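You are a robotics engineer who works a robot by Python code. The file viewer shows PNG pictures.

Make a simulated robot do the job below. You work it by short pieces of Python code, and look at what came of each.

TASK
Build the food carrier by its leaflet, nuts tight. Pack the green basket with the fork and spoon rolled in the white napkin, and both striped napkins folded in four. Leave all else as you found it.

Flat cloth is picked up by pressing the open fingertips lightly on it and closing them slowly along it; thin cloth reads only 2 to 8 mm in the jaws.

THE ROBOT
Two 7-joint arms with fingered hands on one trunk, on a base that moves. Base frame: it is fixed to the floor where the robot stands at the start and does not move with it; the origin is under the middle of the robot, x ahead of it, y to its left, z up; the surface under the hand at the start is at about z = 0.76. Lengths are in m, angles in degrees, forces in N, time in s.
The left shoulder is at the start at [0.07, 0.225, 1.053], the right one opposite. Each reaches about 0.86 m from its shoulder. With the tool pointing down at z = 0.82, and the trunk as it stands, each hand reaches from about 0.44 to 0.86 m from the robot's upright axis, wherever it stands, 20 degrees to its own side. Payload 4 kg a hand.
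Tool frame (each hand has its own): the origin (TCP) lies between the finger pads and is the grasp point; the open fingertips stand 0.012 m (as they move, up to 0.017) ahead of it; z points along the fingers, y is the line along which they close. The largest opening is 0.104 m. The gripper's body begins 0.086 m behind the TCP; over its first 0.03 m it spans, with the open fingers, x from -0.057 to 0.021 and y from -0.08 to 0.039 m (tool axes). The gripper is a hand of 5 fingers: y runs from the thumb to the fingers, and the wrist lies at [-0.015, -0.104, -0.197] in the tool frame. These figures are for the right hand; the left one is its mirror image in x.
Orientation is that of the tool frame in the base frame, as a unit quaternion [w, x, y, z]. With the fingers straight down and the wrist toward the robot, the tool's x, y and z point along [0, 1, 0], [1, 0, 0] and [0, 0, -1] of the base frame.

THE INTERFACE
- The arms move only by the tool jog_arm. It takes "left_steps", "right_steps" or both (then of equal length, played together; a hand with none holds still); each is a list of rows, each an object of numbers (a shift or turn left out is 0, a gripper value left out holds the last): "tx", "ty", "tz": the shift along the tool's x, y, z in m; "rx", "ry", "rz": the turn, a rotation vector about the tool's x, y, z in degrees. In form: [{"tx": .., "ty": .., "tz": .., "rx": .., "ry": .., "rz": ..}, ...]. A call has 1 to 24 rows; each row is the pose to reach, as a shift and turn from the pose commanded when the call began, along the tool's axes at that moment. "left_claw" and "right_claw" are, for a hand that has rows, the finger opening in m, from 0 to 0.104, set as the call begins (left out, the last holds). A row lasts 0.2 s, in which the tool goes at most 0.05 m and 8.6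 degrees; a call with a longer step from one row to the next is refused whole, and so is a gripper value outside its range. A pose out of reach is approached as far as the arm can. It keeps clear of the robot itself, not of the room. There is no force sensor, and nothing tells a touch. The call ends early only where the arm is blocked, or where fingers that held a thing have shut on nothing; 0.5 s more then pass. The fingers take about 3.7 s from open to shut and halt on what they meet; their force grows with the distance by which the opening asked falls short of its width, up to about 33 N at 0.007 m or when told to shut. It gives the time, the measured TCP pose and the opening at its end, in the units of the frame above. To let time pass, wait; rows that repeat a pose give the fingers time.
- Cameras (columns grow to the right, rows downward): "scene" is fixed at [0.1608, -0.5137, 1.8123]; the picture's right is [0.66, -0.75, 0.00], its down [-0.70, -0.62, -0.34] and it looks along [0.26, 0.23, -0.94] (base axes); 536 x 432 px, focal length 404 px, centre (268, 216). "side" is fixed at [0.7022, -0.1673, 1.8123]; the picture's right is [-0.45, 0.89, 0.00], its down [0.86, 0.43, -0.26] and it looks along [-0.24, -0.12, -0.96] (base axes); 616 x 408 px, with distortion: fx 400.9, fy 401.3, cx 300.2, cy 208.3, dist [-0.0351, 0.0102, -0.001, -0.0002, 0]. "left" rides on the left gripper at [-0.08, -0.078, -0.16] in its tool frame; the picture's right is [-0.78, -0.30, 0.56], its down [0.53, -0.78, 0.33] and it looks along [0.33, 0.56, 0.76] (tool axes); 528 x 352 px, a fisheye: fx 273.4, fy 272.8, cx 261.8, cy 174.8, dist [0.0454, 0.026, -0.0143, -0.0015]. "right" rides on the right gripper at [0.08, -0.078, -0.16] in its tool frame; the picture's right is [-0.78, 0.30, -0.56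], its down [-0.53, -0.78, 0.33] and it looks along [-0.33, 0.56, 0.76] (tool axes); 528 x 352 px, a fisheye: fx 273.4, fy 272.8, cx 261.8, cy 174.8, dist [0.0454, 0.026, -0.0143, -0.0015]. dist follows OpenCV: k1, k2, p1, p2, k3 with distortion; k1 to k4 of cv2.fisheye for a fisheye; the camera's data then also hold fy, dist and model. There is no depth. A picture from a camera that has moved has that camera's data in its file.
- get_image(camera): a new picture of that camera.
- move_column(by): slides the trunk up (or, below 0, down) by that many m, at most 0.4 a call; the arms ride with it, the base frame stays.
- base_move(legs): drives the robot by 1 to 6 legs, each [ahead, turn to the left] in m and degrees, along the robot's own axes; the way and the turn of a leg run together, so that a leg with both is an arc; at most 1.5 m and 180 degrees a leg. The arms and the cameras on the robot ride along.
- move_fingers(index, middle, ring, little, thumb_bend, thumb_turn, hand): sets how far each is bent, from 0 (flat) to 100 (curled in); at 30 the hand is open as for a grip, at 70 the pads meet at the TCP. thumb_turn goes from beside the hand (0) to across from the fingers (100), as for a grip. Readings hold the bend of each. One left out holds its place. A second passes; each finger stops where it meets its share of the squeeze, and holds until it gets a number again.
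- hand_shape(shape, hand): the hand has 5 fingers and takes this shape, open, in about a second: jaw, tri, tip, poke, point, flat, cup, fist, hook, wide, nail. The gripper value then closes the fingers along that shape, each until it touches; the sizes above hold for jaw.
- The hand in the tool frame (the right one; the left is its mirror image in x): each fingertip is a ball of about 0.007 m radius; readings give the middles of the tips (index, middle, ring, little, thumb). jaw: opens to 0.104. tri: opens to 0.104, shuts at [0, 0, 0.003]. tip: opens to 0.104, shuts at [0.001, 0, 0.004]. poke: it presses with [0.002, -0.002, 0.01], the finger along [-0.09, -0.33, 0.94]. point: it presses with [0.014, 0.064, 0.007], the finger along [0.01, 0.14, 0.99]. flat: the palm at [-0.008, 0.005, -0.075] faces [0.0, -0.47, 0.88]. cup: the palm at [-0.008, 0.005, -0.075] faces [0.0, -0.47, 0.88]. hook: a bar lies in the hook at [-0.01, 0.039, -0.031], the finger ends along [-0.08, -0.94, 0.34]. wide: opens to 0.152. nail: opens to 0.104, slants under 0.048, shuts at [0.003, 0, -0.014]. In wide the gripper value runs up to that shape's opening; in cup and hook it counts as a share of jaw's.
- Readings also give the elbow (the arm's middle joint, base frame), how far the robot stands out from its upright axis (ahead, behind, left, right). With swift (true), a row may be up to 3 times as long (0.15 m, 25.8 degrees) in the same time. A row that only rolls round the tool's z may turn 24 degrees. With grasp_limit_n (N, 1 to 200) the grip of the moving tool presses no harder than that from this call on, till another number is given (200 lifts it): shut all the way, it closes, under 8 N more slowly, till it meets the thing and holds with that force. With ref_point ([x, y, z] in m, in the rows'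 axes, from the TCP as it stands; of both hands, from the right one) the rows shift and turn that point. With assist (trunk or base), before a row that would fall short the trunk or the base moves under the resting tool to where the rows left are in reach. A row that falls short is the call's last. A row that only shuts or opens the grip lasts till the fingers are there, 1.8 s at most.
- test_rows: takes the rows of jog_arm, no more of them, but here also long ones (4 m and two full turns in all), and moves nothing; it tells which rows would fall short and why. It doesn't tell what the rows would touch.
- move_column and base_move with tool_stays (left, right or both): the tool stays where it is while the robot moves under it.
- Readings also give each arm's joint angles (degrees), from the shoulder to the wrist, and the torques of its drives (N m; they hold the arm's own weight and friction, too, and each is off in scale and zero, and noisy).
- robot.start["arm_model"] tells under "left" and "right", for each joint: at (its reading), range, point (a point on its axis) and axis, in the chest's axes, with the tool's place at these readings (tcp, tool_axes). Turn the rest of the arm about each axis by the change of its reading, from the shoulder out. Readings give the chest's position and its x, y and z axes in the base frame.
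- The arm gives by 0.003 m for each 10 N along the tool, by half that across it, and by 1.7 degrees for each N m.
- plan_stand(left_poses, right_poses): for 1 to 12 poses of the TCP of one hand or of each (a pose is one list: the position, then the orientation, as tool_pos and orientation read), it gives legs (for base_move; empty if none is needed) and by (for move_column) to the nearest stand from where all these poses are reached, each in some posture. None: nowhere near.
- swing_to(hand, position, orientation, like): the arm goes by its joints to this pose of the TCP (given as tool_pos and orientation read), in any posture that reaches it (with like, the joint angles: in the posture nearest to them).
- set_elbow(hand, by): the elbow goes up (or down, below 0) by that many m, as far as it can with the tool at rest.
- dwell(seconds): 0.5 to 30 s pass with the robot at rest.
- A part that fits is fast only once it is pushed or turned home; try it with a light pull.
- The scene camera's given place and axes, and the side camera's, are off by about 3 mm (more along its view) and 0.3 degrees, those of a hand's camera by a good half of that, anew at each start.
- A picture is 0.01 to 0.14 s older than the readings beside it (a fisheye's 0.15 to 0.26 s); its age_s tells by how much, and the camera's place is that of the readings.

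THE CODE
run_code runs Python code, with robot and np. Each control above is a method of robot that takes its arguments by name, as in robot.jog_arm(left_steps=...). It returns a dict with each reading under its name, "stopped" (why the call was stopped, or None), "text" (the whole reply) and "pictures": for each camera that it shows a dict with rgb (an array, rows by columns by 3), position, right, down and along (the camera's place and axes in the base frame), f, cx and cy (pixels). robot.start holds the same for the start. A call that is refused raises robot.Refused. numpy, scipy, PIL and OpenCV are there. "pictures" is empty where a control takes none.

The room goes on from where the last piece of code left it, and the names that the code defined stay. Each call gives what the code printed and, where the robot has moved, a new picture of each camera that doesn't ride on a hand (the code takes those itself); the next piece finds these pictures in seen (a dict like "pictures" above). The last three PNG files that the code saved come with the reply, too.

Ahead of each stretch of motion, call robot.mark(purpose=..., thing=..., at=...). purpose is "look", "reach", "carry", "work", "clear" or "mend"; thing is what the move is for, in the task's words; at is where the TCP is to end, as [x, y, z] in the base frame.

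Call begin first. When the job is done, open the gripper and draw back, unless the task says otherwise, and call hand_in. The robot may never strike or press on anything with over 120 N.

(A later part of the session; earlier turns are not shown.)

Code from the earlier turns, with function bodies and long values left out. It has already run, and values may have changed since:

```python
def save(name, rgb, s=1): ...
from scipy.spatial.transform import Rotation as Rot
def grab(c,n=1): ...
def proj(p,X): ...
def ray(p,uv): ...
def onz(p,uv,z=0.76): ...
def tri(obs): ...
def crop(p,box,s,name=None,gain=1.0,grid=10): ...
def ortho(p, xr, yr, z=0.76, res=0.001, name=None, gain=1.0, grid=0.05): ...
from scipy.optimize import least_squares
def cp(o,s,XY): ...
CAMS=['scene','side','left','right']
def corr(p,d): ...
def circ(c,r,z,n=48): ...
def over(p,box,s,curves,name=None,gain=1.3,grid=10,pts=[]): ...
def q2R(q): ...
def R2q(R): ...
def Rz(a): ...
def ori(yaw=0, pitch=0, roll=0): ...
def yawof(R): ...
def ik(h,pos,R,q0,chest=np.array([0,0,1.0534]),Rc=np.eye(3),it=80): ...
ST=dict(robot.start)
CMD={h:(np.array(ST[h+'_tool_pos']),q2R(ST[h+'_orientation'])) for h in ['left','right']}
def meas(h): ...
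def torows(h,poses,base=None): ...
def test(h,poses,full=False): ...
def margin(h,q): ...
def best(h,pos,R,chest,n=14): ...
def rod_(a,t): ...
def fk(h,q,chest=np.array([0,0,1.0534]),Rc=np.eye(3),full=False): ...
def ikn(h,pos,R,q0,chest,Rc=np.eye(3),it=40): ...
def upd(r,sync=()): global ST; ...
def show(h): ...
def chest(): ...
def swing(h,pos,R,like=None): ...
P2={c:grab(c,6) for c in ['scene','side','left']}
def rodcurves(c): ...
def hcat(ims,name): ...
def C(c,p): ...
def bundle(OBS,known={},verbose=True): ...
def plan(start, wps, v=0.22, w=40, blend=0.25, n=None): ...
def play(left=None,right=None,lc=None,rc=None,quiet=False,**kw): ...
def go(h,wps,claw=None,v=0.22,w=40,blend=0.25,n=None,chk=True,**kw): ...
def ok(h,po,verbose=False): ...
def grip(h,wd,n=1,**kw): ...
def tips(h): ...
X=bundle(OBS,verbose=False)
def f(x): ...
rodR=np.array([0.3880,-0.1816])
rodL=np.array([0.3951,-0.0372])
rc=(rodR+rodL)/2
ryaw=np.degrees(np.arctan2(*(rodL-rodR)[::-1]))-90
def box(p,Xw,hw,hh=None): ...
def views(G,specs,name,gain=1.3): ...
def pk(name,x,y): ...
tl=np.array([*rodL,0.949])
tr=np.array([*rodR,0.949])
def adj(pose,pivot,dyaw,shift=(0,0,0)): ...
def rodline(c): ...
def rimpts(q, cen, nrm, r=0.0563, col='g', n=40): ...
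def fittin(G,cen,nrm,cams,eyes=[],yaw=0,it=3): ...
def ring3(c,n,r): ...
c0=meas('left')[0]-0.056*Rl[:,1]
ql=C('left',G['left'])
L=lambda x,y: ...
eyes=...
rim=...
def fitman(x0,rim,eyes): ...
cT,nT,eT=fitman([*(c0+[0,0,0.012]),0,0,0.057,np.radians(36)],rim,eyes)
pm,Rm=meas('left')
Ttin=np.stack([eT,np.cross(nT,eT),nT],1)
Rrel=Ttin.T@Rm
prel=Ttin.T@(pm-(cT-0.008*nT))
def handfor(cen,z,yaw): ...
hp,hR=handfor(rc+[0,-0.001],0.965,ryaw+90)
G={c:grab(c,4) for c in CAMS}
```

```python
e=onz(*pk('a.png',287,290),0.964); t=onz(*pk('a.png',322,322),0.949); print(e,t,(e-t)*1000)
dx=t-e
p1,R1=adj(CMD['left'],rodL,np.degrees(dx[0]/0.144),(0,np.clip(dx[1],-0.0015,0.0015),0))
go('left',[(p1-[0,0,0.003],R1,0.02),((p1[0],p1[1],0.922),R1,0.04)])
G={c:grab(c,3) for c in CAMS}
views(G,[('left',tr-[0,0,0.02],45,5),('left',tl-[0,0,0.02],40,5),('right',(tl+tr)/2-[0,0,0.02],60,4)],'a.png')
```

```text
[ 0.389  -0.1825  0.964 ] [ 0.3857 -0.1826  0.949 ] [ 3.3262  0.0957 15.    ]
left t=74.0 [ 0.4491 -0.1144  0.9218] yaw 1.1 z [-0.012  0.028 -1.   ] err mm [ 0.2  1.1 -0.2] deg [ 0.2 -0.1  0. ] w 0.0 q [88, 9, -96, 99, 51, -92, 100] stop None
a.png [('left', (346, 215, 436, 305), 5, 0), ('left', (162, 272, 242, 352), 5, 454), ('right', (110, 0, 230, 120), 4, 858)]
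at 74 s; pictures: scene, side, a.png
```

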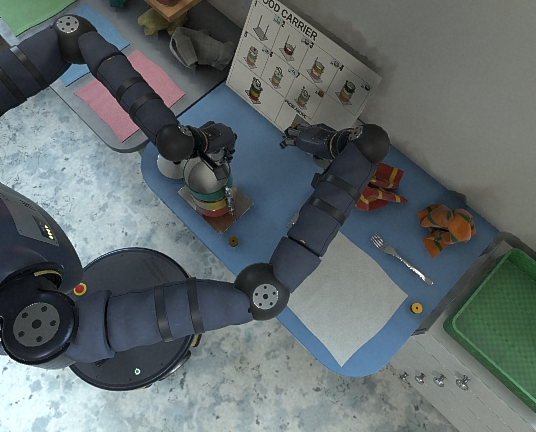

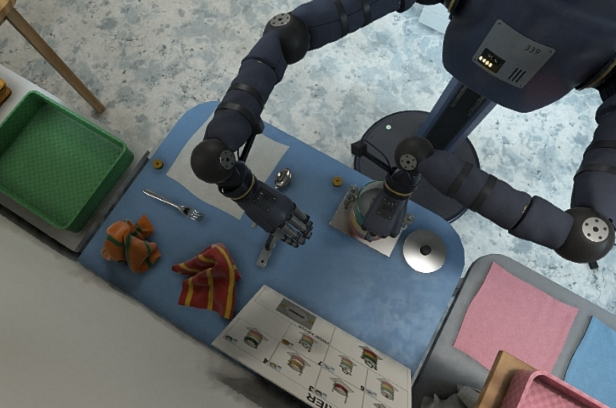

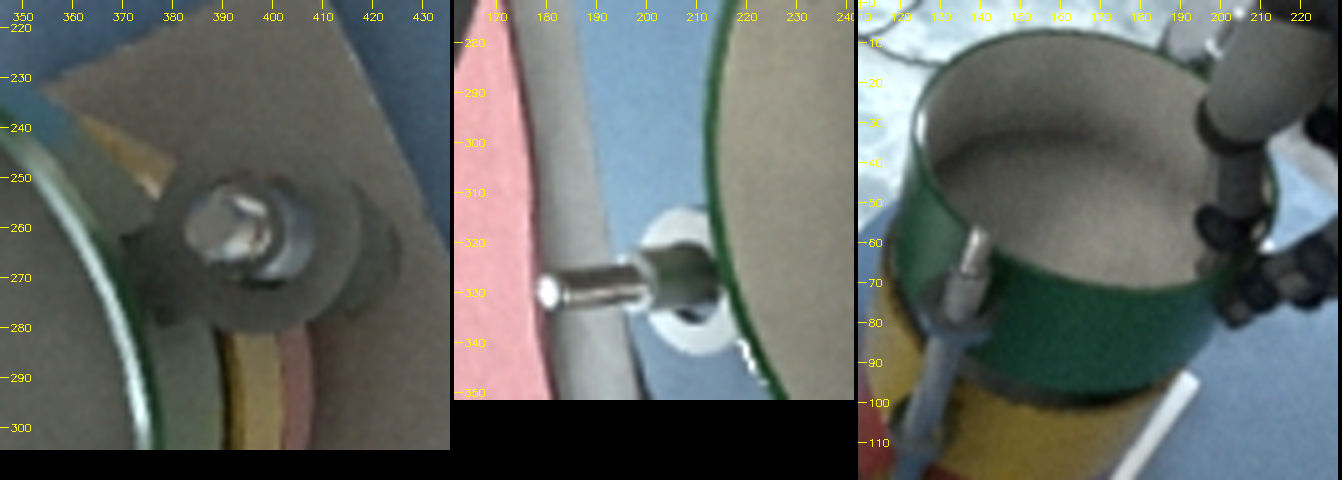

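```python
go('left',[((p1[0],p1[1],0.9055),R1)],v=0.025)
robot.mark(purpose='clear',thing='green tin of the food carrier',at=[p1[0],p1[1],0.98])
grip('left',0.024,1)
kn=X['knob'][:2]; Rk=ori(-15)
robot.mark(purpose='reach',thing='lid of the food carrier',at=[*kn,0.78])
go('left',[((p1[0],p1[1],0.975),R1,0.15),((0.43,-0.02,0.995),ori(-5)),((kn[0],kn[1]+0.005,0.97),Rk),((*kn,0.86),Rk),((*kn,0.82),Rk,0.12)],claw=0.044)
G={c:grab(c,4) for c in CAMS}
cur=[circ(kn,0.012,0.781),circ(kn,0.012,0.769),circ(kn,0.057,0.769),circ(kn,0.057,0.761)]
views(G,[('left',np.array([*kn,0.775]),85,4,cur),('right',np.array([*rc,0.88]),70,5,[circ(rc,0.0575,0.917)])],'a.png')
G0={'right':P2['right'],'left':P2['left']}
views(G0,[('right',np.array([*kn,0.77]),36,8,cur),('left',np.array([*kn,0.77]),45,6,cur)],'b.png')
```

```text
left t=75.4 [ 0.4494 -0.1141  0.9058] yaw 1.1 z [-0.013  0.027 -1.   ] err mm [0.5 1.4 0.3] deg [ 0.1 -0.   0. ] w 0.0 q [87, 8, -98, 98, 50, -90, 101] stop None
left t=76.9 [ 0.4495 -0.1143  0.9056] yaw 1.1 z [-0.013  0.027 -1.   ] err mm [0.6 1.2 0.1] deg [ 0.1 -0.   0. ] w 0.0255 q [87, 8, -98, 98, 50, -90, 101] stop None
left t=80.0 [0.4019 0.056  0.8196] yaw -15.0 z [-0.002  0.003 -1.   ] err mm [-0.3  0.7 -0.4] deg [0.2 0.1 0. ] w 0.0437 q [75, 44, -106, 126, 27, -72, 90] stop None
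a.png [('left', (210, 146, 380, 316), 4, 0), ('right', (89, 0, 229, 140), 5, 684)]
b.png [('right', (104, 10, 176, 82), 8, 0), ('left', (382, 168, 472, 258), 6, 580)]
at 80 s; pictures: scene, side, a.png, b.png
```

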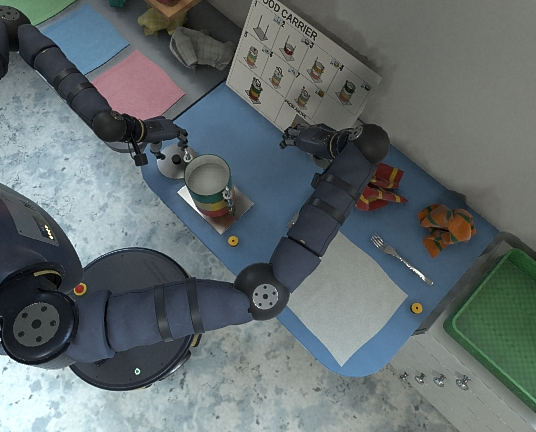

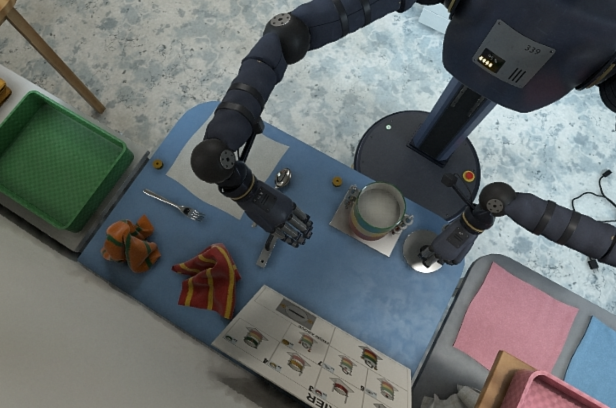

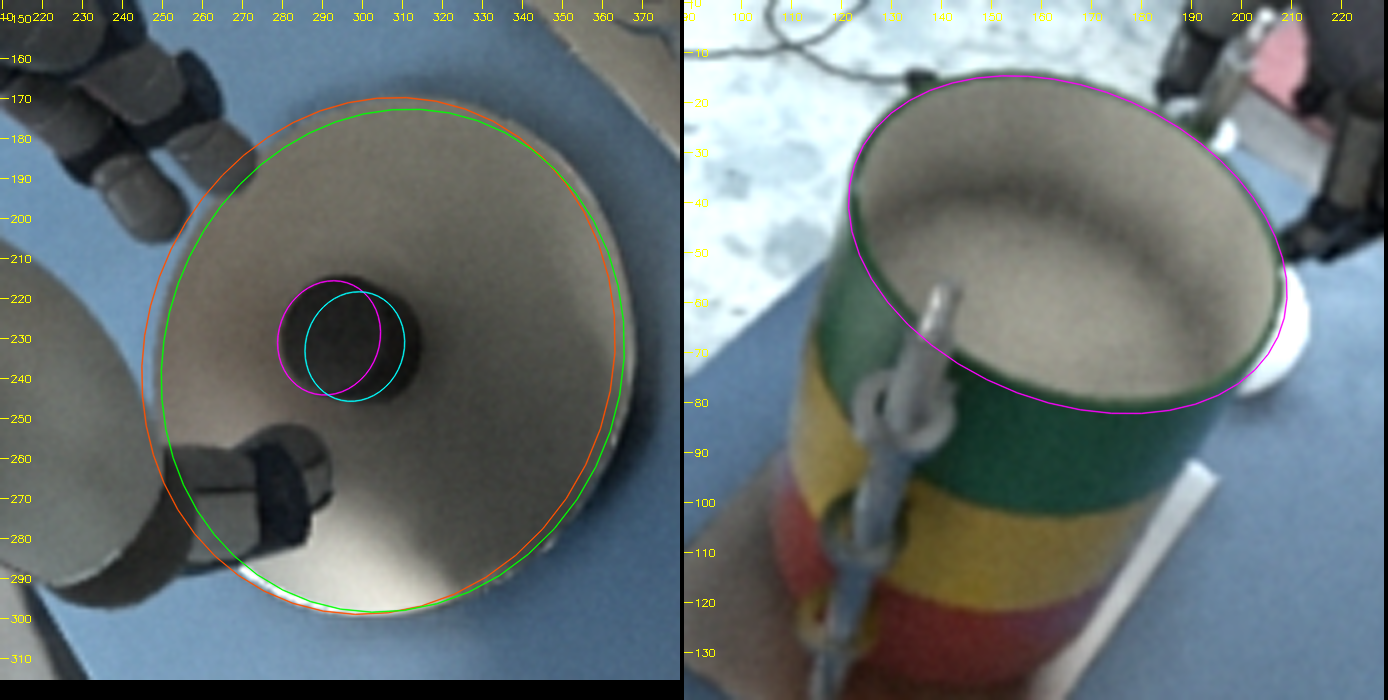

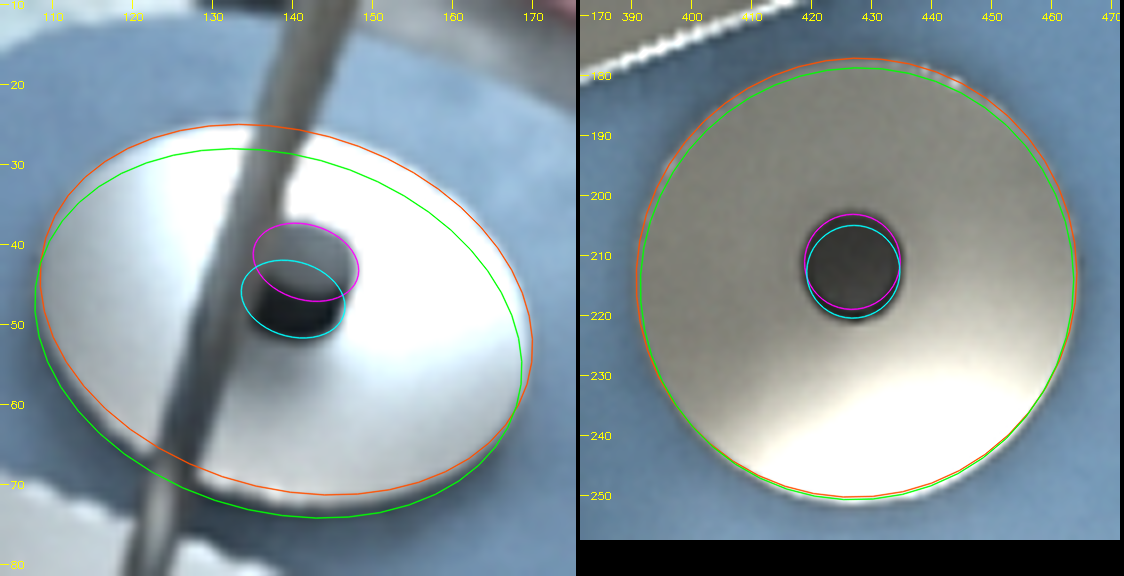

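```python
k2=onz(*pk('a.png',342,336),0.782); print(k2)
kg=np.array([k2[0],k2[1]-0.0007])
go('left',[((*kg,0.7795),Rk)],v=0.06,claw=0.036)
grip('left',0.0,2,grasp_limit_n=15)
print(ST['left_fingertips'])
robot.mark(purpose='carry',thing='lid of the food carrier',at=[*rc,0.932])
go('left',[((*kg,0.81),Rk)],v=0.08)
print(ST['left_fingertips'])
G={c:grab(c,3) for c in ['left','right']}
pm,Rm=meas('left')
views(G,[('left',pm,100,3.5,[circ(pm,0.0125,pm[2]+0.0025),circ(pm,0.0575,pm[2]-0.0115)])],'a.png')
```

```text
[0.3995 0.0524 0.782 ]
left t=81.4 [0.3996 0.053  0.779 ] yaw -15.0 z [-0.002  0.003 -1.   ] err mm [ 0.1  1.3 -0.5] deg [0.2 0.1 0. ] w 0.0343 q [70, 42, -107, 121, 21, -70, 92] stop None
left t=83.1 [0.3997 0.0528 0.7795] yaw -15.0 z [-0.002  0.003 -1.   ] err mm [0.2 1.1 0. ] deg [0.2 0.1 0. ] w 0.0169 q [70, 42, -107, 121, 21, -70, 92] stop None
[[-0.009, 0.014, 0.0043], [0.0081, 0.0164, 0.0036], [0.025, -0.0068, -0.0609], [0.0361, -0.0063, -0.067], [0.0003, -0.0166, 0.0029]]
left t=84.4 [0.4001 0.0533 0.8102] yaw -15.0 z [-0.002  0.003 -1.   ] err mm [0.6 1.6 0.2] deg [0.2 0.1 0. ] w 0.0172 q [74, 43, -106, 125, 26, -72, 91] stop None
[[-0.0098, 0.0148, 0.004], [0.0081, 0.0164, 0.0036], [0.025, -0.004, -0.0662], [0.0375, -0.005, -0.0709], [0.0003, -0.0166, 0.0029]]
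a.png [('left', (165, 122, 365, 322), 3.5, 0)]
at 84 s; pictures: scene, side, a.png
```

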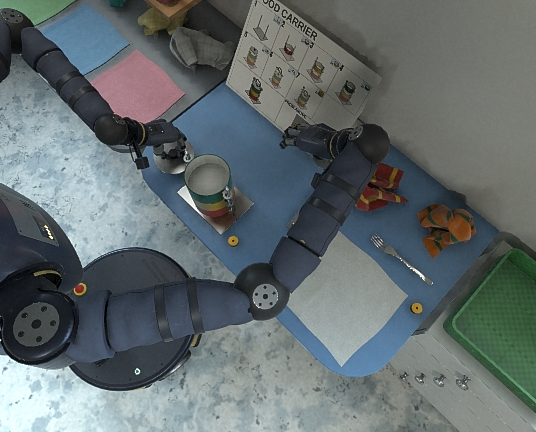

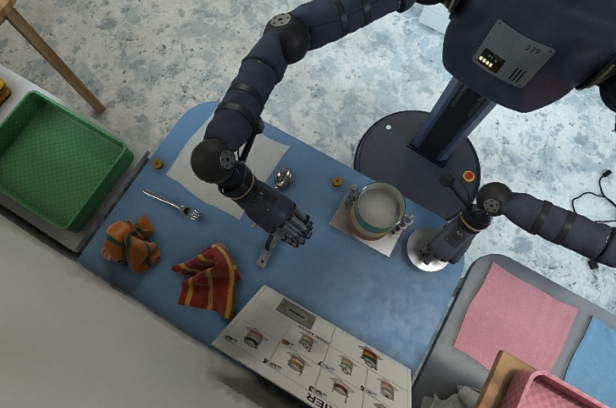

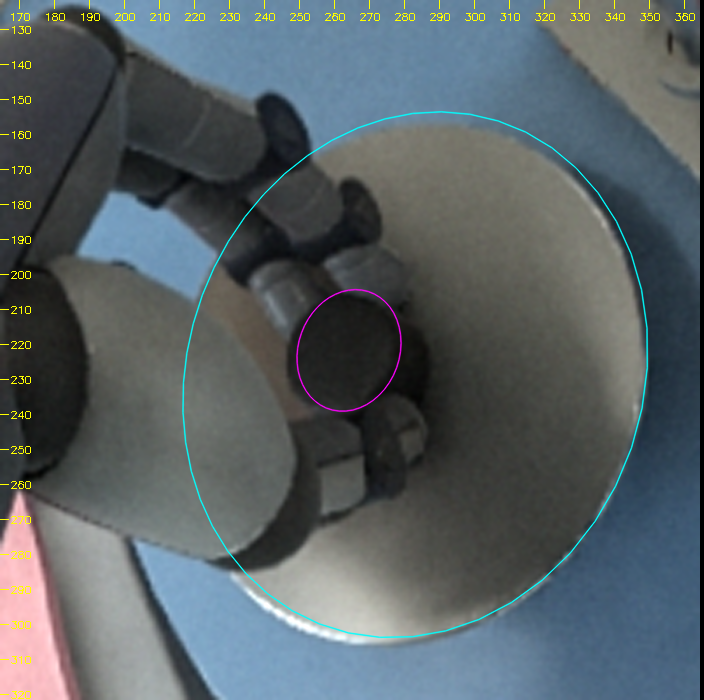

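```python
lp=np.array([0.3912,-0.1108]); Rl=ori(-10)
go('left',[((kg[0],kg[1],0.985),Rk),((0.397,-0.02,0.998),Rk),((*lp,0.995),Rl),((*lp,0.943),Rl,0.08)],v=0.2)
G={c:grab(c,4) for c in CAMS}
pm,Rm=meas('left')
views(G,[('left',pm,110,3.5),('right',np.array([*rc,0.92]),55,7)],'a.png')
views(G,[('scene',np.array([*rc,0.92]),35,8),('side',np.array([*rc,0.92]),35,8)],'b.png')
```

```text
left t=87.5 [ 0.3918 -0.11    0.9429] yaw -10.0 z [ 0.001 -0.002 -1.   ] err mm [ 0.6  0.8 -0.1] deg [-0.1 -0.1  0. ] w 0.0172 q [90, 12, -96, 113, 51, -91, 100] stop None
a.png [('left', (155, 112, 375, 332), 3.5, 0), ('right', (113, 0, 223, 110), 7, 774)]
b.png [('scene', (172, 138, 242, 208), 8, 0), ('side', (345, 169, 415, 239), 8, 564)]
at 88 s; pictures: scene, side, a.png, b.png
```

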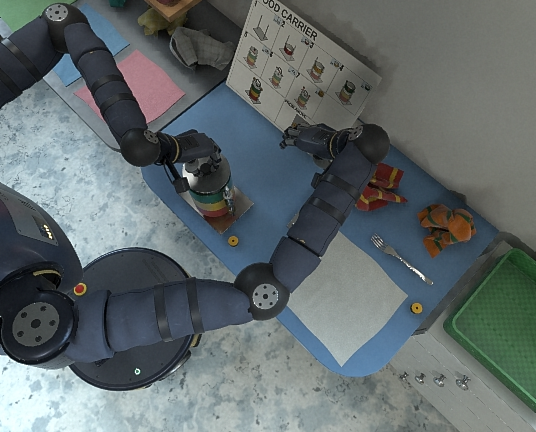

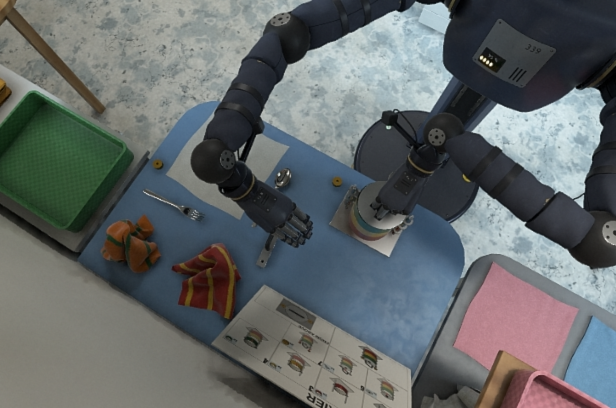

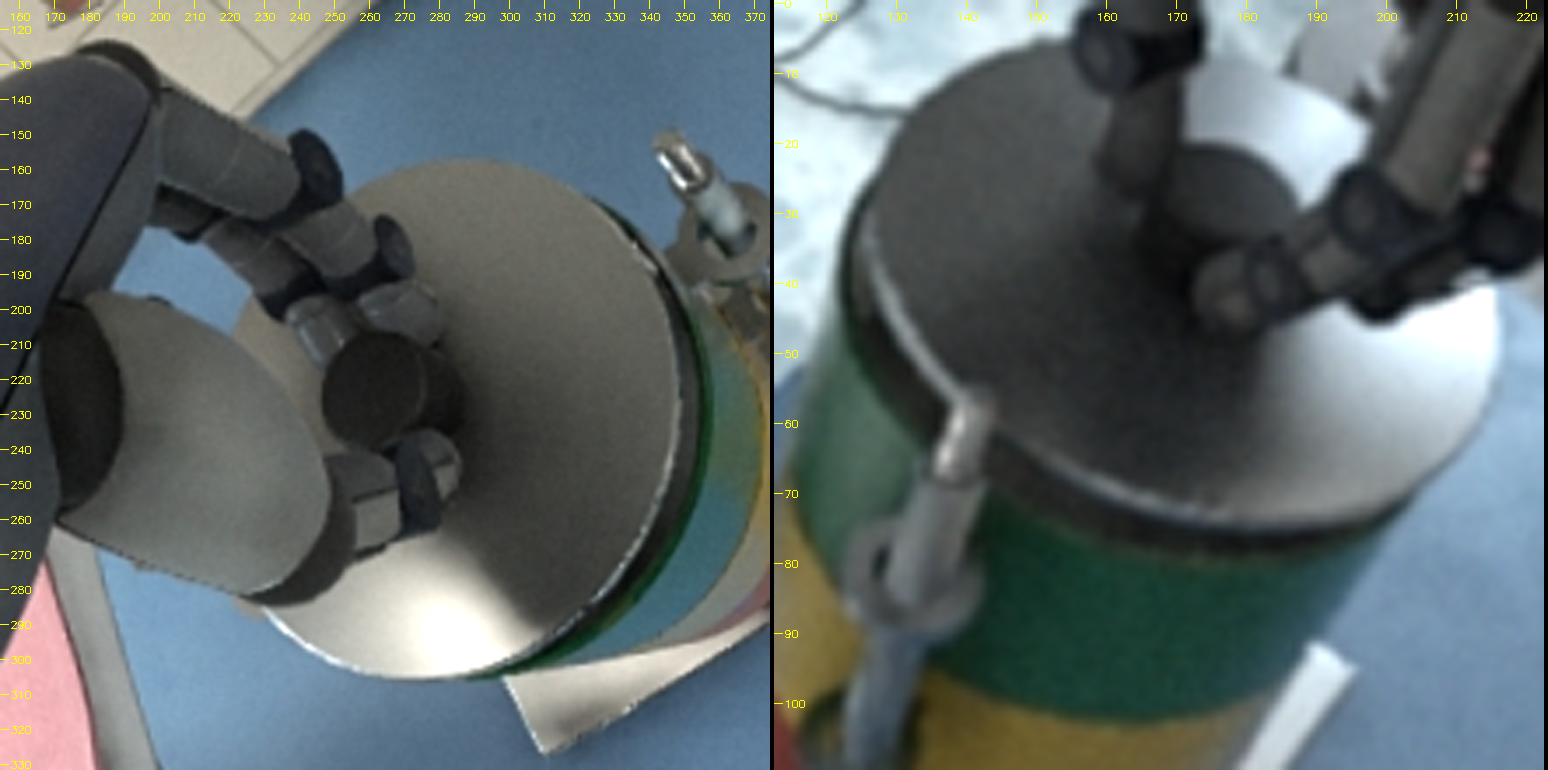

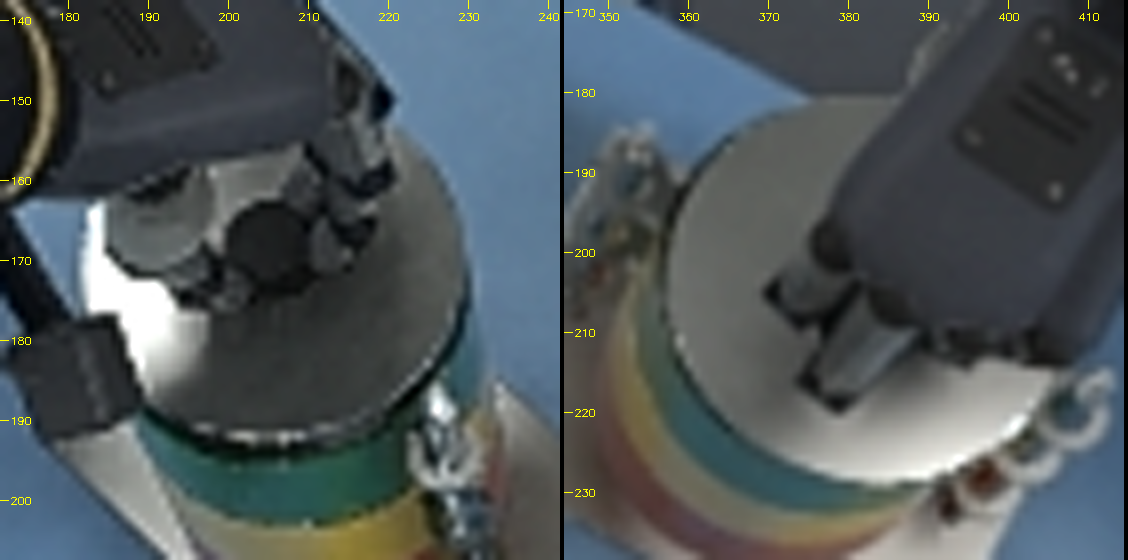

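```python
def fitc(obs,x0,r=None,z=None):
    def un(x): 
        x=list(x); zz=z if z is not None else x.pop(); rr=r if r is not None else x.pop(); return np.array(x[:2]),zz,rr
    def f(x):
        c,zz,rr=un(x); return np.array([1000*(np.linalg.norm(onz(q,uv,zz)[:2]-c)-rr) for q,uv in obs])
    x=[x0[0],x0[1]]+([x0[3]] if r is None else [])+([x0[2]] if z is None else [])
    s=least_squares(f,x,x_scale=0.001); c,zz,rr=un(s.x); print('c',np.round(c,4),'z %.4f r %.4f rms %.2f'%(zz,rr,np.sqrt(np.mean(s.fun**2)))); return c,zz,rr
lidL=[pk('a.png',*v) for v in [(360,190),(470,159),(590,200),(655,275),(682,410),(660,520),(600,595),(520,655),(420,680),(300,648),(232,330)]]
rimL=[pk('a.png',*v) for v in [(612,207),(670,270),(705,350),(712,420),(692,510),(640,590),(560,655),(490,680)]]
lidR=[pk('a.png',*v) for v in [(866,230),(900,130),(1000,55),(1250,65),(1350,115),(1502,330),(1470,445),(1380,510),(1260,528),(1130,505),(1030,452),(910,350)]]
rimR=[pk('a.png',*v) for v in [(837,270),(850,210),(855,365),(905,440),(1040,522),(1150,560),(1260,565),(1370,535)]]
fitc(lidL+lidR,[.39,-.11,.93,.057]); fitc(rimL+rimR,[.39,-.11,.917,.057])
for o in (lidL,lidR): fitc(o,[.39,-.11,.93,.057],z=0.931)
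for o in (rimL,rimR): fitc(o,[.39,-.11,.917,.057],z=0.917,r=0.058)
```

```text
c [ 0.3923 -0.1057] z 0.9303 r 0.0591 rms 1.62
c [ 0.3901 -0.1096] z 0.9192 r 0.0581 rms 0.97
c [ 0.3907 -0.1078] z 0.9310 r 0.0579 rms 0.96
c [ 0.3935 -0.1054] z 0.9310 r 0.0593 rms 1.15
c [ 0.3897 -0.1101] z 0.9170 r 0.0580 rms 0.36
c [ 0.3905 -0.1074] z 0.9170 r 0.0580 rms 0.68
at 88 s; pictures: none, as the robot has not moved
```

```python
lp2=lp+[-0.0017,-0.0021]
go('left',[((*lp2,0.940),Rl),((*lp2,0.9305),Rl)],v=0.015)
G={c:grab(c,4) for c in ['left','right']}
pm,Rm=meas('left')
views(G,[('left',pm,110,3),('right',np.array([*rc,0.92]),55,6)],'a.png')
```

```text
left t=88.9 [ 0.3902 -0.1121  0.9312] yaw -10.0 z [ 0.001 -0.002 -1.   ] err mm [0.7 0.8 0.7] deg [-0.1 -0.1  0. ] w 0.0172 q [88, 12, -97, 113, 49, -91, 101] stop None
a.png [('left', (156, 112, 376, 332), 3, 0), ('right', (113, 0, 223, 110), 6, 664)]
at 89 s; pictures: scene, side, a.png
```

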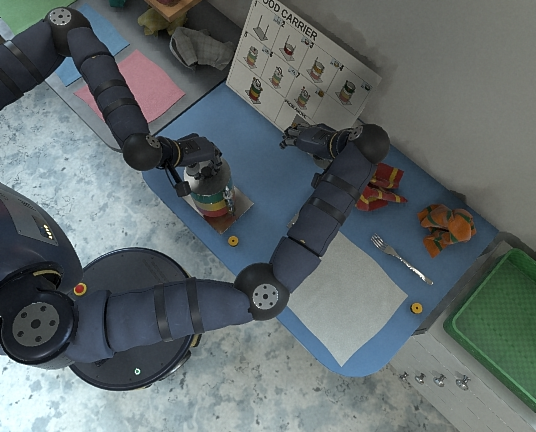

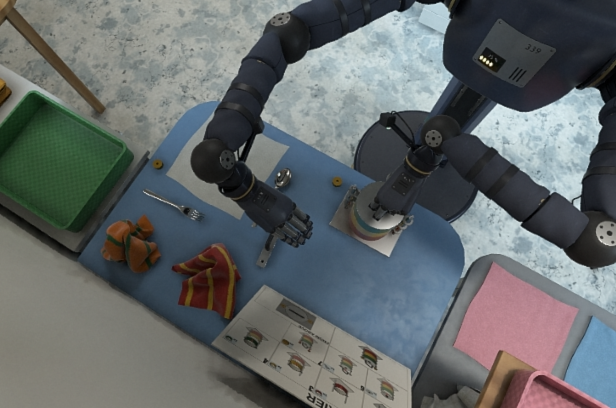

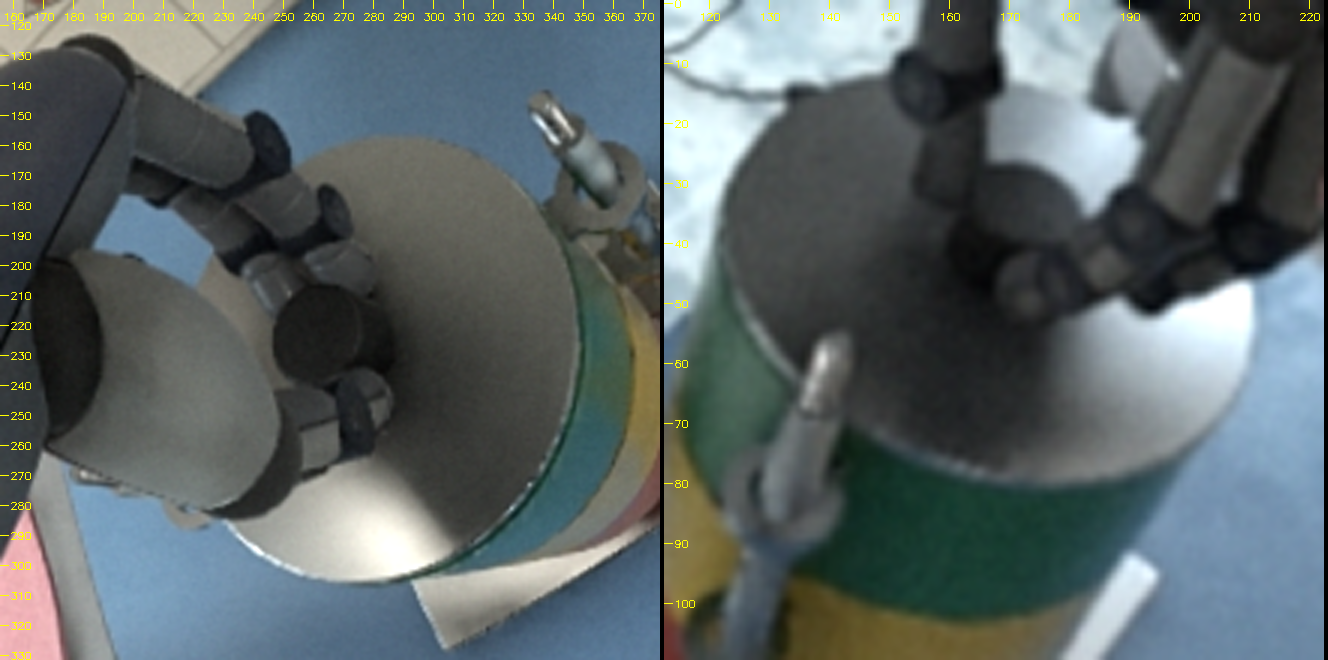

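```python
robot.mark(purpose='clear',thing='lid of the food carrier',at=[0.45,0.06,0.96])
grip('left',0.036,1)
hc=(X['hn']+X['hf'])/2; d=X['hf']-X['hn']; hy=np.degrees(np.arctan2(d[1],d[0])); print(hc,hy)
Rh=ori(hy+90)
upd(robot.hand_shape(shape='tri',hand='right'))
pl=plan(CMD['left'],[((*lp2,0.985),Rl,0.15),((0.42,-0.02,1.0),ori(-40)),((0.45,0.06,0.965),ori(-72))])
pr=plan(CMD['right'],[((hc[0],hc[1],0.88),Rh),((hc[0],hc[1],0.845),Rh,0.1)],n=len(pl))
print(ok('left',pl),ok('right',pr+[((hc[0],hc[1],0.80),Rh)]))
robot.mark(purpose='reach',thing='handle bar of the food carrier',at=[hc[0],hc[1],0.803])
play(left=pl,right=pr,rc=0.035)
G={c:grab(c,4) for c in CAMS}
e=d/np.linalg.norm(d); e[2]=0; nn=np.array([-e[1],e[0],0])
def hmodel(hc,e,zt=0.800):
    nn=np.array([-e[1],e[0],0]); b=np.array([hc[0],hc[1],0])
    return [np.array([b+e*a+nn*c+[0,0,hc[2]] for a,c in [(-.085,-.012),(.085,-.012),(.085,.012),(-.085,.012),(-.085,-.012)]]),np.array([b+e*a+[0,0,z] for a,z in [(-.036,hc[2]),(-.036,zt-.006),(-.03,zt),(.03,zt),(.036,zt-.006),(.036,hc[2])]]),circ(b+e*.072,.0035,hc[2]),circ(b-e*.072,.0035,hc[2])]
views(G,[('right',hc,100,4,hmodel(hc,e)),('left',(tl+tr)/2,70,5,rodcurves(rodR)+rodcurves(rodL))],'a.png')
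print(ST['right_fingertips'])
```

```text
left t=90.4 [ 0.3902 -0.1121  0.9302] yaw -10.0 z [ 0.001 -0.002 -1.   ] err mm [ 0.7  0.8 -0.3] deg [-0.1 -0.1  0. ] w 0.0382 q [88, 12, -97, 112, 49, -90, 101] stop None
[ 0.547  -0.3192  0.7654] 3.175429734567351
right hand would fall short: row 12 (row 12: joint 4 at its end (1 is at the shoulder); short by 0.01 m and 0.0 degrees; the last pose is in reach with the trunk moved by -0.05 m; with assist the robot looks for a place from which the rows are in reach)
True False
left t=94.9 [0.4504 0.0609 0.9653] yaw -71.7 z [-0.002 -0.002 -1.   ] err mm [0.4 0.9 0.3] deg [-0.1  0.1  0.3] w 0.0369 q [89, 54, -90, 111, 94, -52, -8] stop None
right t=94.9 [ 0.5468 -0.3193  0.8445] yaw 92.9 z [-0.004 -0.    -1.   ] err mm [-0.2 -0.1 -0.5] deg [-0.   0.2 -0.3] w 0.0361 q [73, 21, -66, 24, 104, -90, -102] stop None
a.png [('right', (110, 141, 310, 341), 4, 0), ('left', (247, 0, 387, 140), 5, 804)]
[[0.0076, 0.0247, 0.004], [-0.0093, 0.0248, 0.0044], [-0.025, -0.0072, -0.0548], [-0.0372, -0.0086, -0.0619], [-0.0003, -0.0251, 0.0021]]
at 95 s; pictures: scene, side, a.png
```

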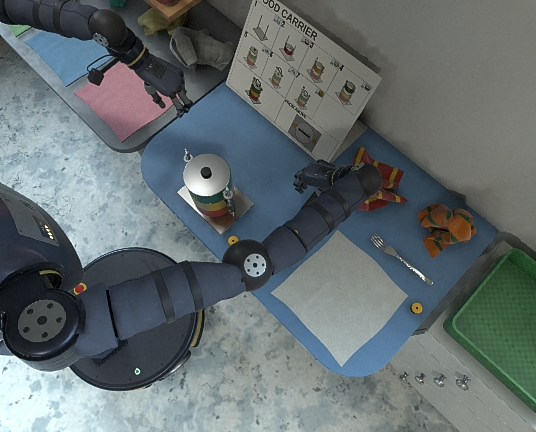

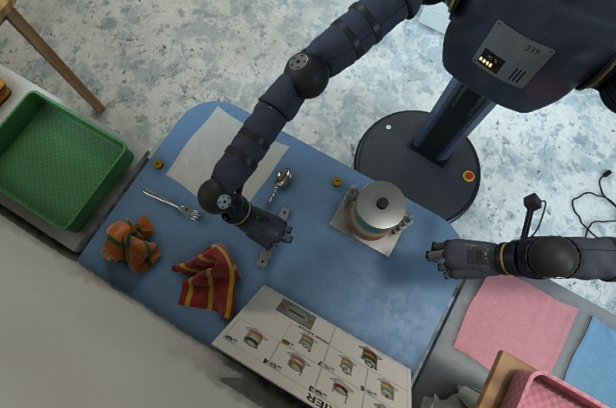

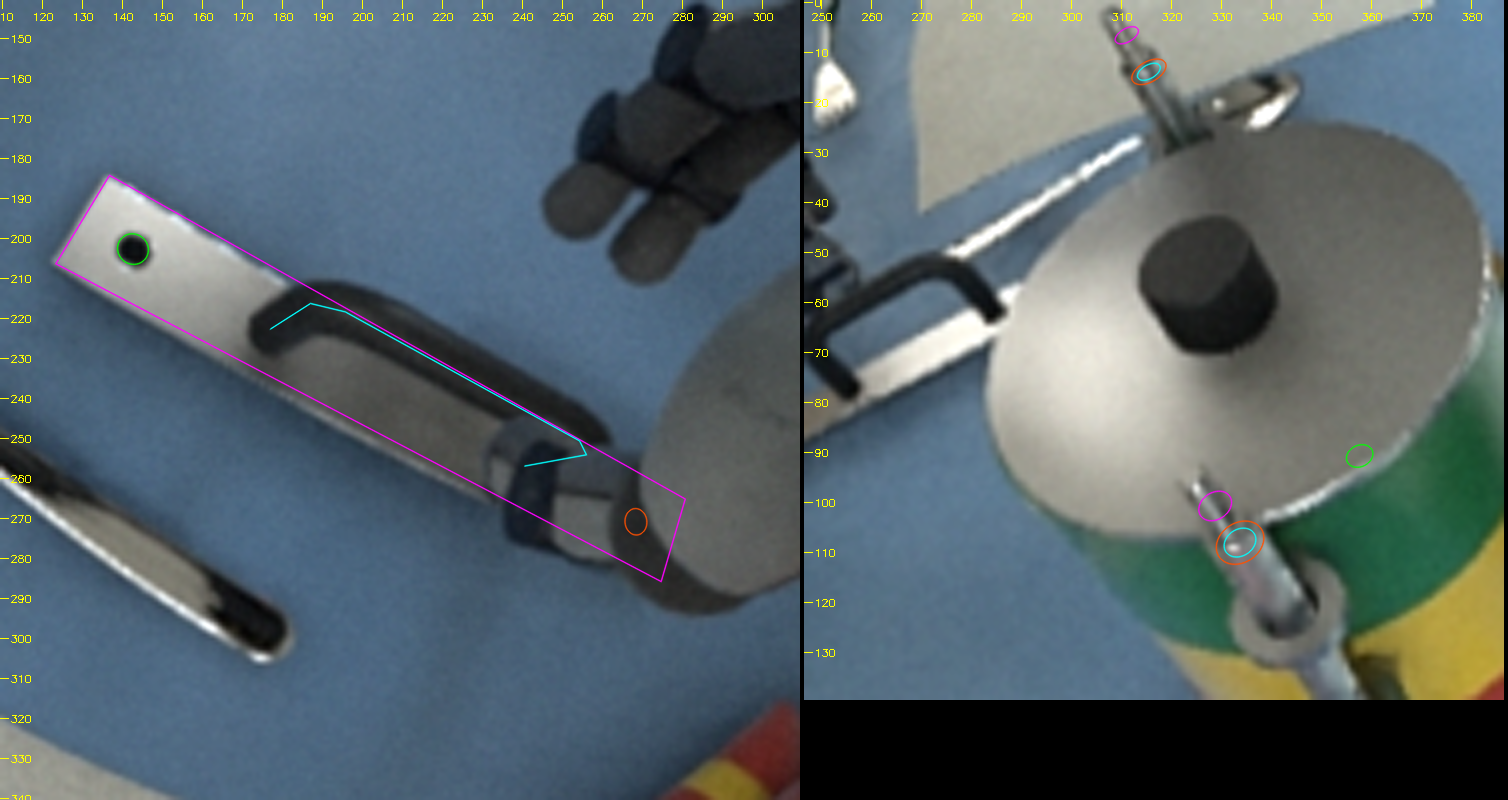

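```python
Rh=ori(hy+90,0,-6); print(Rh[:,2])
hg=np.array([hc[0],hc[1]-0.0002,0.8002])-0.0033*Rh[:,2]
go('right',[(hg+[0,0,0.012],Rh),(hg,Rh,0.04)],v=0.07,claw=0.028)
grip('right',0.0,2,grasp_limit_n=25)
print(ST['right_fingertips'])
robot.mark(purpose='carry',thing='handle bar of the food carrier',at=[*rc,0.978])
go('right',[(hg+[0,0,0.03],Rh)],v=0.07)
print(ST['right_fingertips'])
G={c:grab(c,4) for c in CAMS}
h2=hc+[0,0,0.03]
views(G,[('right',h2,110,3.5,hmodel(h2,e,0.83)),('left',h2,50,7,hmodel(h2,e,0.83))],'a.png')
```

```text
[ 0.1044  0.0058 -0.9945]
right t=96.3 [ 0.5465 -0.3204  0.803 ] yaw 92.7 z [ 0.102  0.002 -0.995] err mm [-0.1 -1.  -0.5] deg [-0.1  0.1 -0.4] w 0.0273 q [67, 25, -64, 34, 103, -82, -103] stop None
right t=98.2 [ 0.5465 -0.3202  0.8027] yaw 92.9 z [ 0.102  0.003 -0.995] err mm [-0.1 -0.8 -0.8] deg [-0.2  0.1 -0.3] w 0.0018 q [67, 25, -64, 34, 103, -82, -103] stop None
[[0.0059, 0.0065, 0.0036], [-0.0107, -0.0008, 0.0001], [-0.0246, -0.007, -0.0628], [-0.0348, -0.0085, -0.0676], [-0.0005, 0.0003, -0.0012]]
right t=99.5 [ 0.5468 -0.3202  0.8331] yaw 92.9 z [ 0.102  0.001 -0.995] err mm [ 0.2 -0.8 -0.4] deg [-0.3  0.1 -0.3] w 0.0 q [69, 28, -66, 39, 105, -82, -99] stop None
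[[0.0103, -0.0013, 0.0017], [-0.009, -0.0062, -0.002], [-0.0261, -0.0043, -0.0656], [-0.0366, -0.0056, -0.071], [0.0024, 0.0092, -0.0037]]
a.png [('right', (117, 121, 337, 341), 3.5, 0), ('left', (213, 12, 313, 112), 7, 774)]
at 100 s; pictures: scene, side, a.png
```

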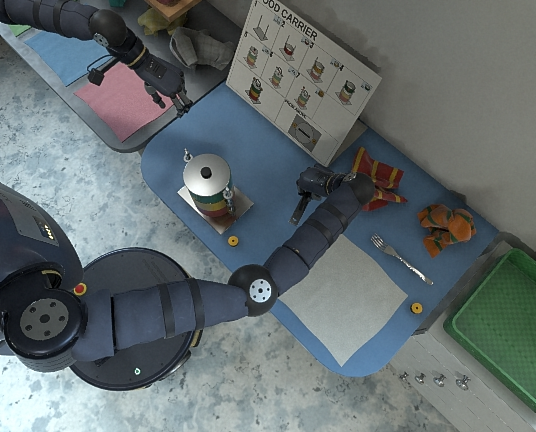

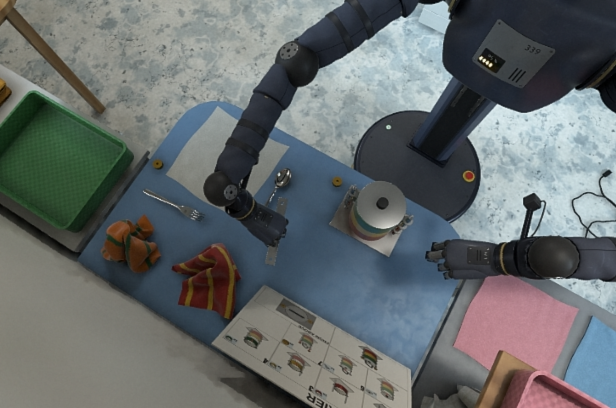

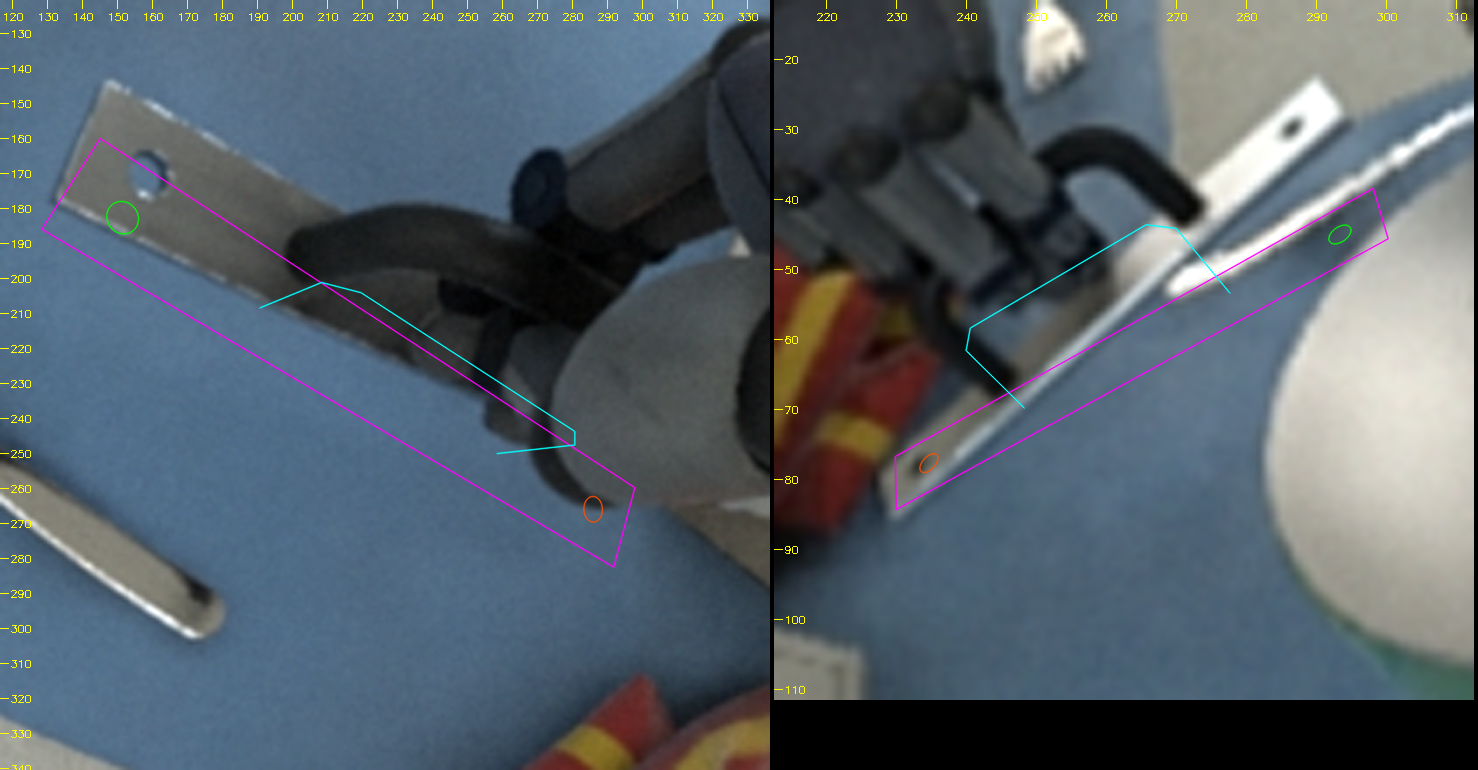

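```python
G={c:grab(c,6) for c in CAMS}
views(G,[('right',h2+[-0.04,0,0.02],70,6),('left',h2+[0,0,0.015],42,9)],'a.png')
views(G,[('scene',h2,35,9),('side',h2,40,9)],'b.png')
```

```text
a.png [('right', (129, 128, 269, 268), 6, 0), ('left', (216, 15, 300, 99), 9, 844)]
b.png [('scene', (274, 166, 344, 236), 9, 0), ('side', (232, 194, 312, 274), 9, 634)]
at 100 s; pictures: a.png, b.png
```

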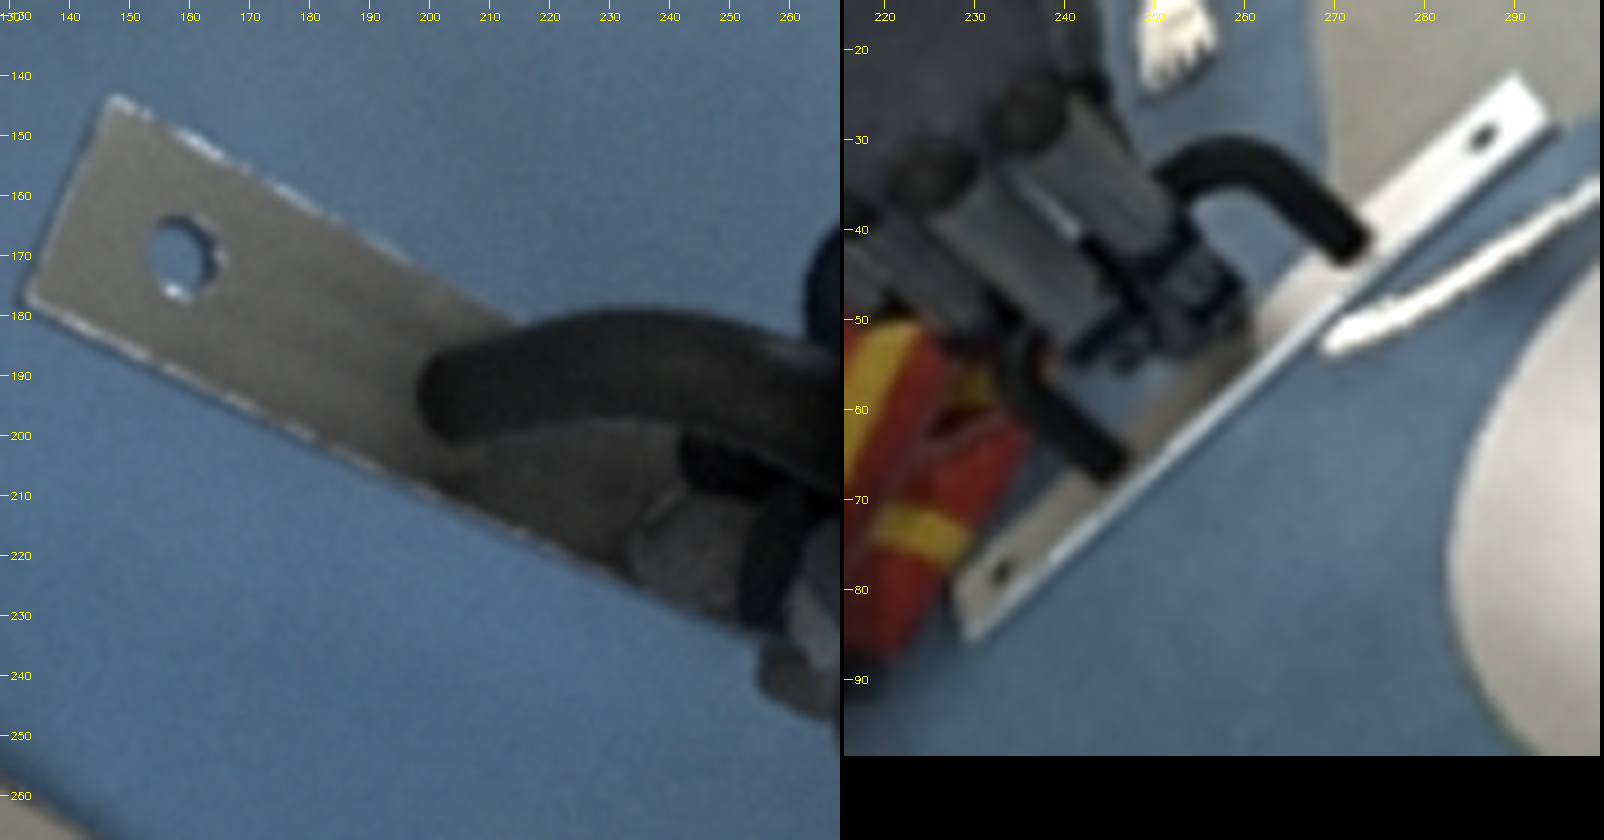

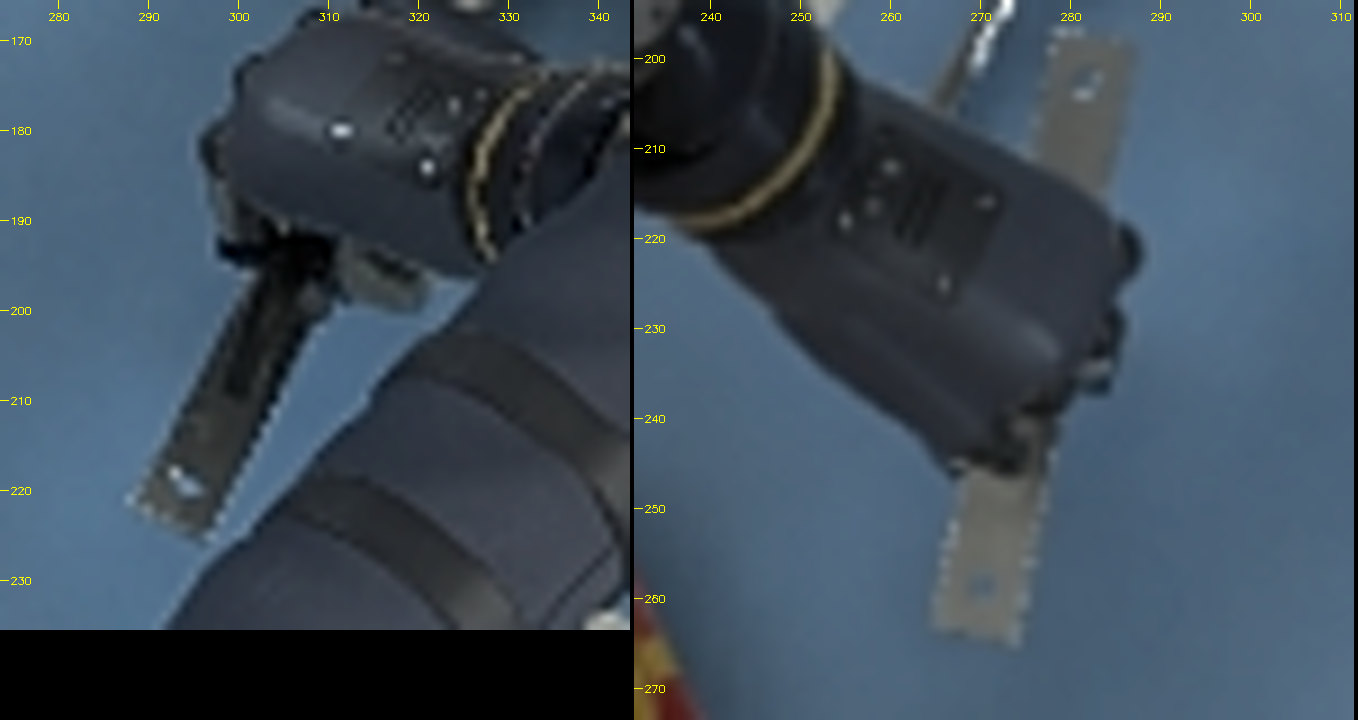

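```python
BM={'hn':(-.072,0,0),'hf':(.072,0,0),'n+':(-.085,.012,0),'n-':(-.085,-.012,0),'f+':(.085,.012,0),'f-':(.085,-.012,0),'pn':(-.036,0,0),'pf':(.036,0,0)}
def fitrigid(obs,p0,R0,M=BM):
    def f(x):
        R=Rot.from_rotvec(x[3:]).as_matrix()@R0; r=[]
        for k,(q,uv) in obs:
            v=p0+x[:3]+R@np.array(M[k])-q['position']; d=ray(q,uv); r.append(1000*(v-d*(v@d))/(0.4+2*np.linalg.norm(v)))
        return np.concatenate(r)
    s=least_squares(f,np.zeros(6),x_scale=[.001]*3+[.01]*3,loss='soft_l1'); print(np.round(np.linalg.norm(s.fun.reshape(-1,3),axis=1),1))
    return p0+s.x[:3],Rot.from_rotvec(s.x[3:]).as_matrix()@R0
A=lambda x,y:pk('a.png',x,y); B=lambda x,y:pk('b.png',x,y)
ob=[('hn',A(186,258)),('n+',A(113,95)),('n-',A(25,297)),('pn',A(462,395)),('hn',A(1483,137)),('hf',A(1002,573)),('n-',A(1517,72)),('n+',A(1551,120)),('f-',A(953,578)),('f+',A(965,630)),('pn',A(1350,243)),('pf',A(1110,465)),
 ('hn',B(1087,84)),('hf',B(981,586)),('n-',B(1053,31)),('n+',B(1140,40)),('f-',B(931,630)),('f+',B(1022,646)),('hn',B(186,480)),('n+',B(130,503)),('n-',B(207,541))]
pb,Rb=fitrigid(ob,h2,Rz(0)); print(pb,Rot.from_matrix(Rb).as_euler('ZYX',degrees=True))
pm,Rm=meas('right'); Rrel=Rb.T@Rm; prel=Rb.T@(pm-pb); print(prel)
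def barhand(cen,z,yaw):
    T=Rz(yaw); return np.array([*cen,z])+T@prel,T@Rrel
hp,hR=barhand(rc,0.963,ryaw-90); print(hp,yawof(hR),hR[:,2])
ok('right',[((0.53,-0.3,0.95),Rz(-20)@Rm),(hp+[0.03,-0.03,0.03],Rz(20)@hR),(hp+[0,0,0.02],hR),(hp-[0,0,0.025],hR)],True)
```

```text
[1.4 0.7 1.  1.  0.6 0.8 1.1 1.1 0.3 1.2 0.7 0.1 0.4 0.1 0.7 0.9 0.8 1.2 0.2 0.9 0.9]
[ 0.5393 -0.3105  0.8231] [14.5988  6.7108  3.1953]
[ 0.0036 -0.0107  0.0111]
[ 0.3807 -0.1125  0.9741] -14.513891916529554 [-0.09   -0.2102 -0.9735]
every row is in reach
at 100 s; pictures: scene, side
```

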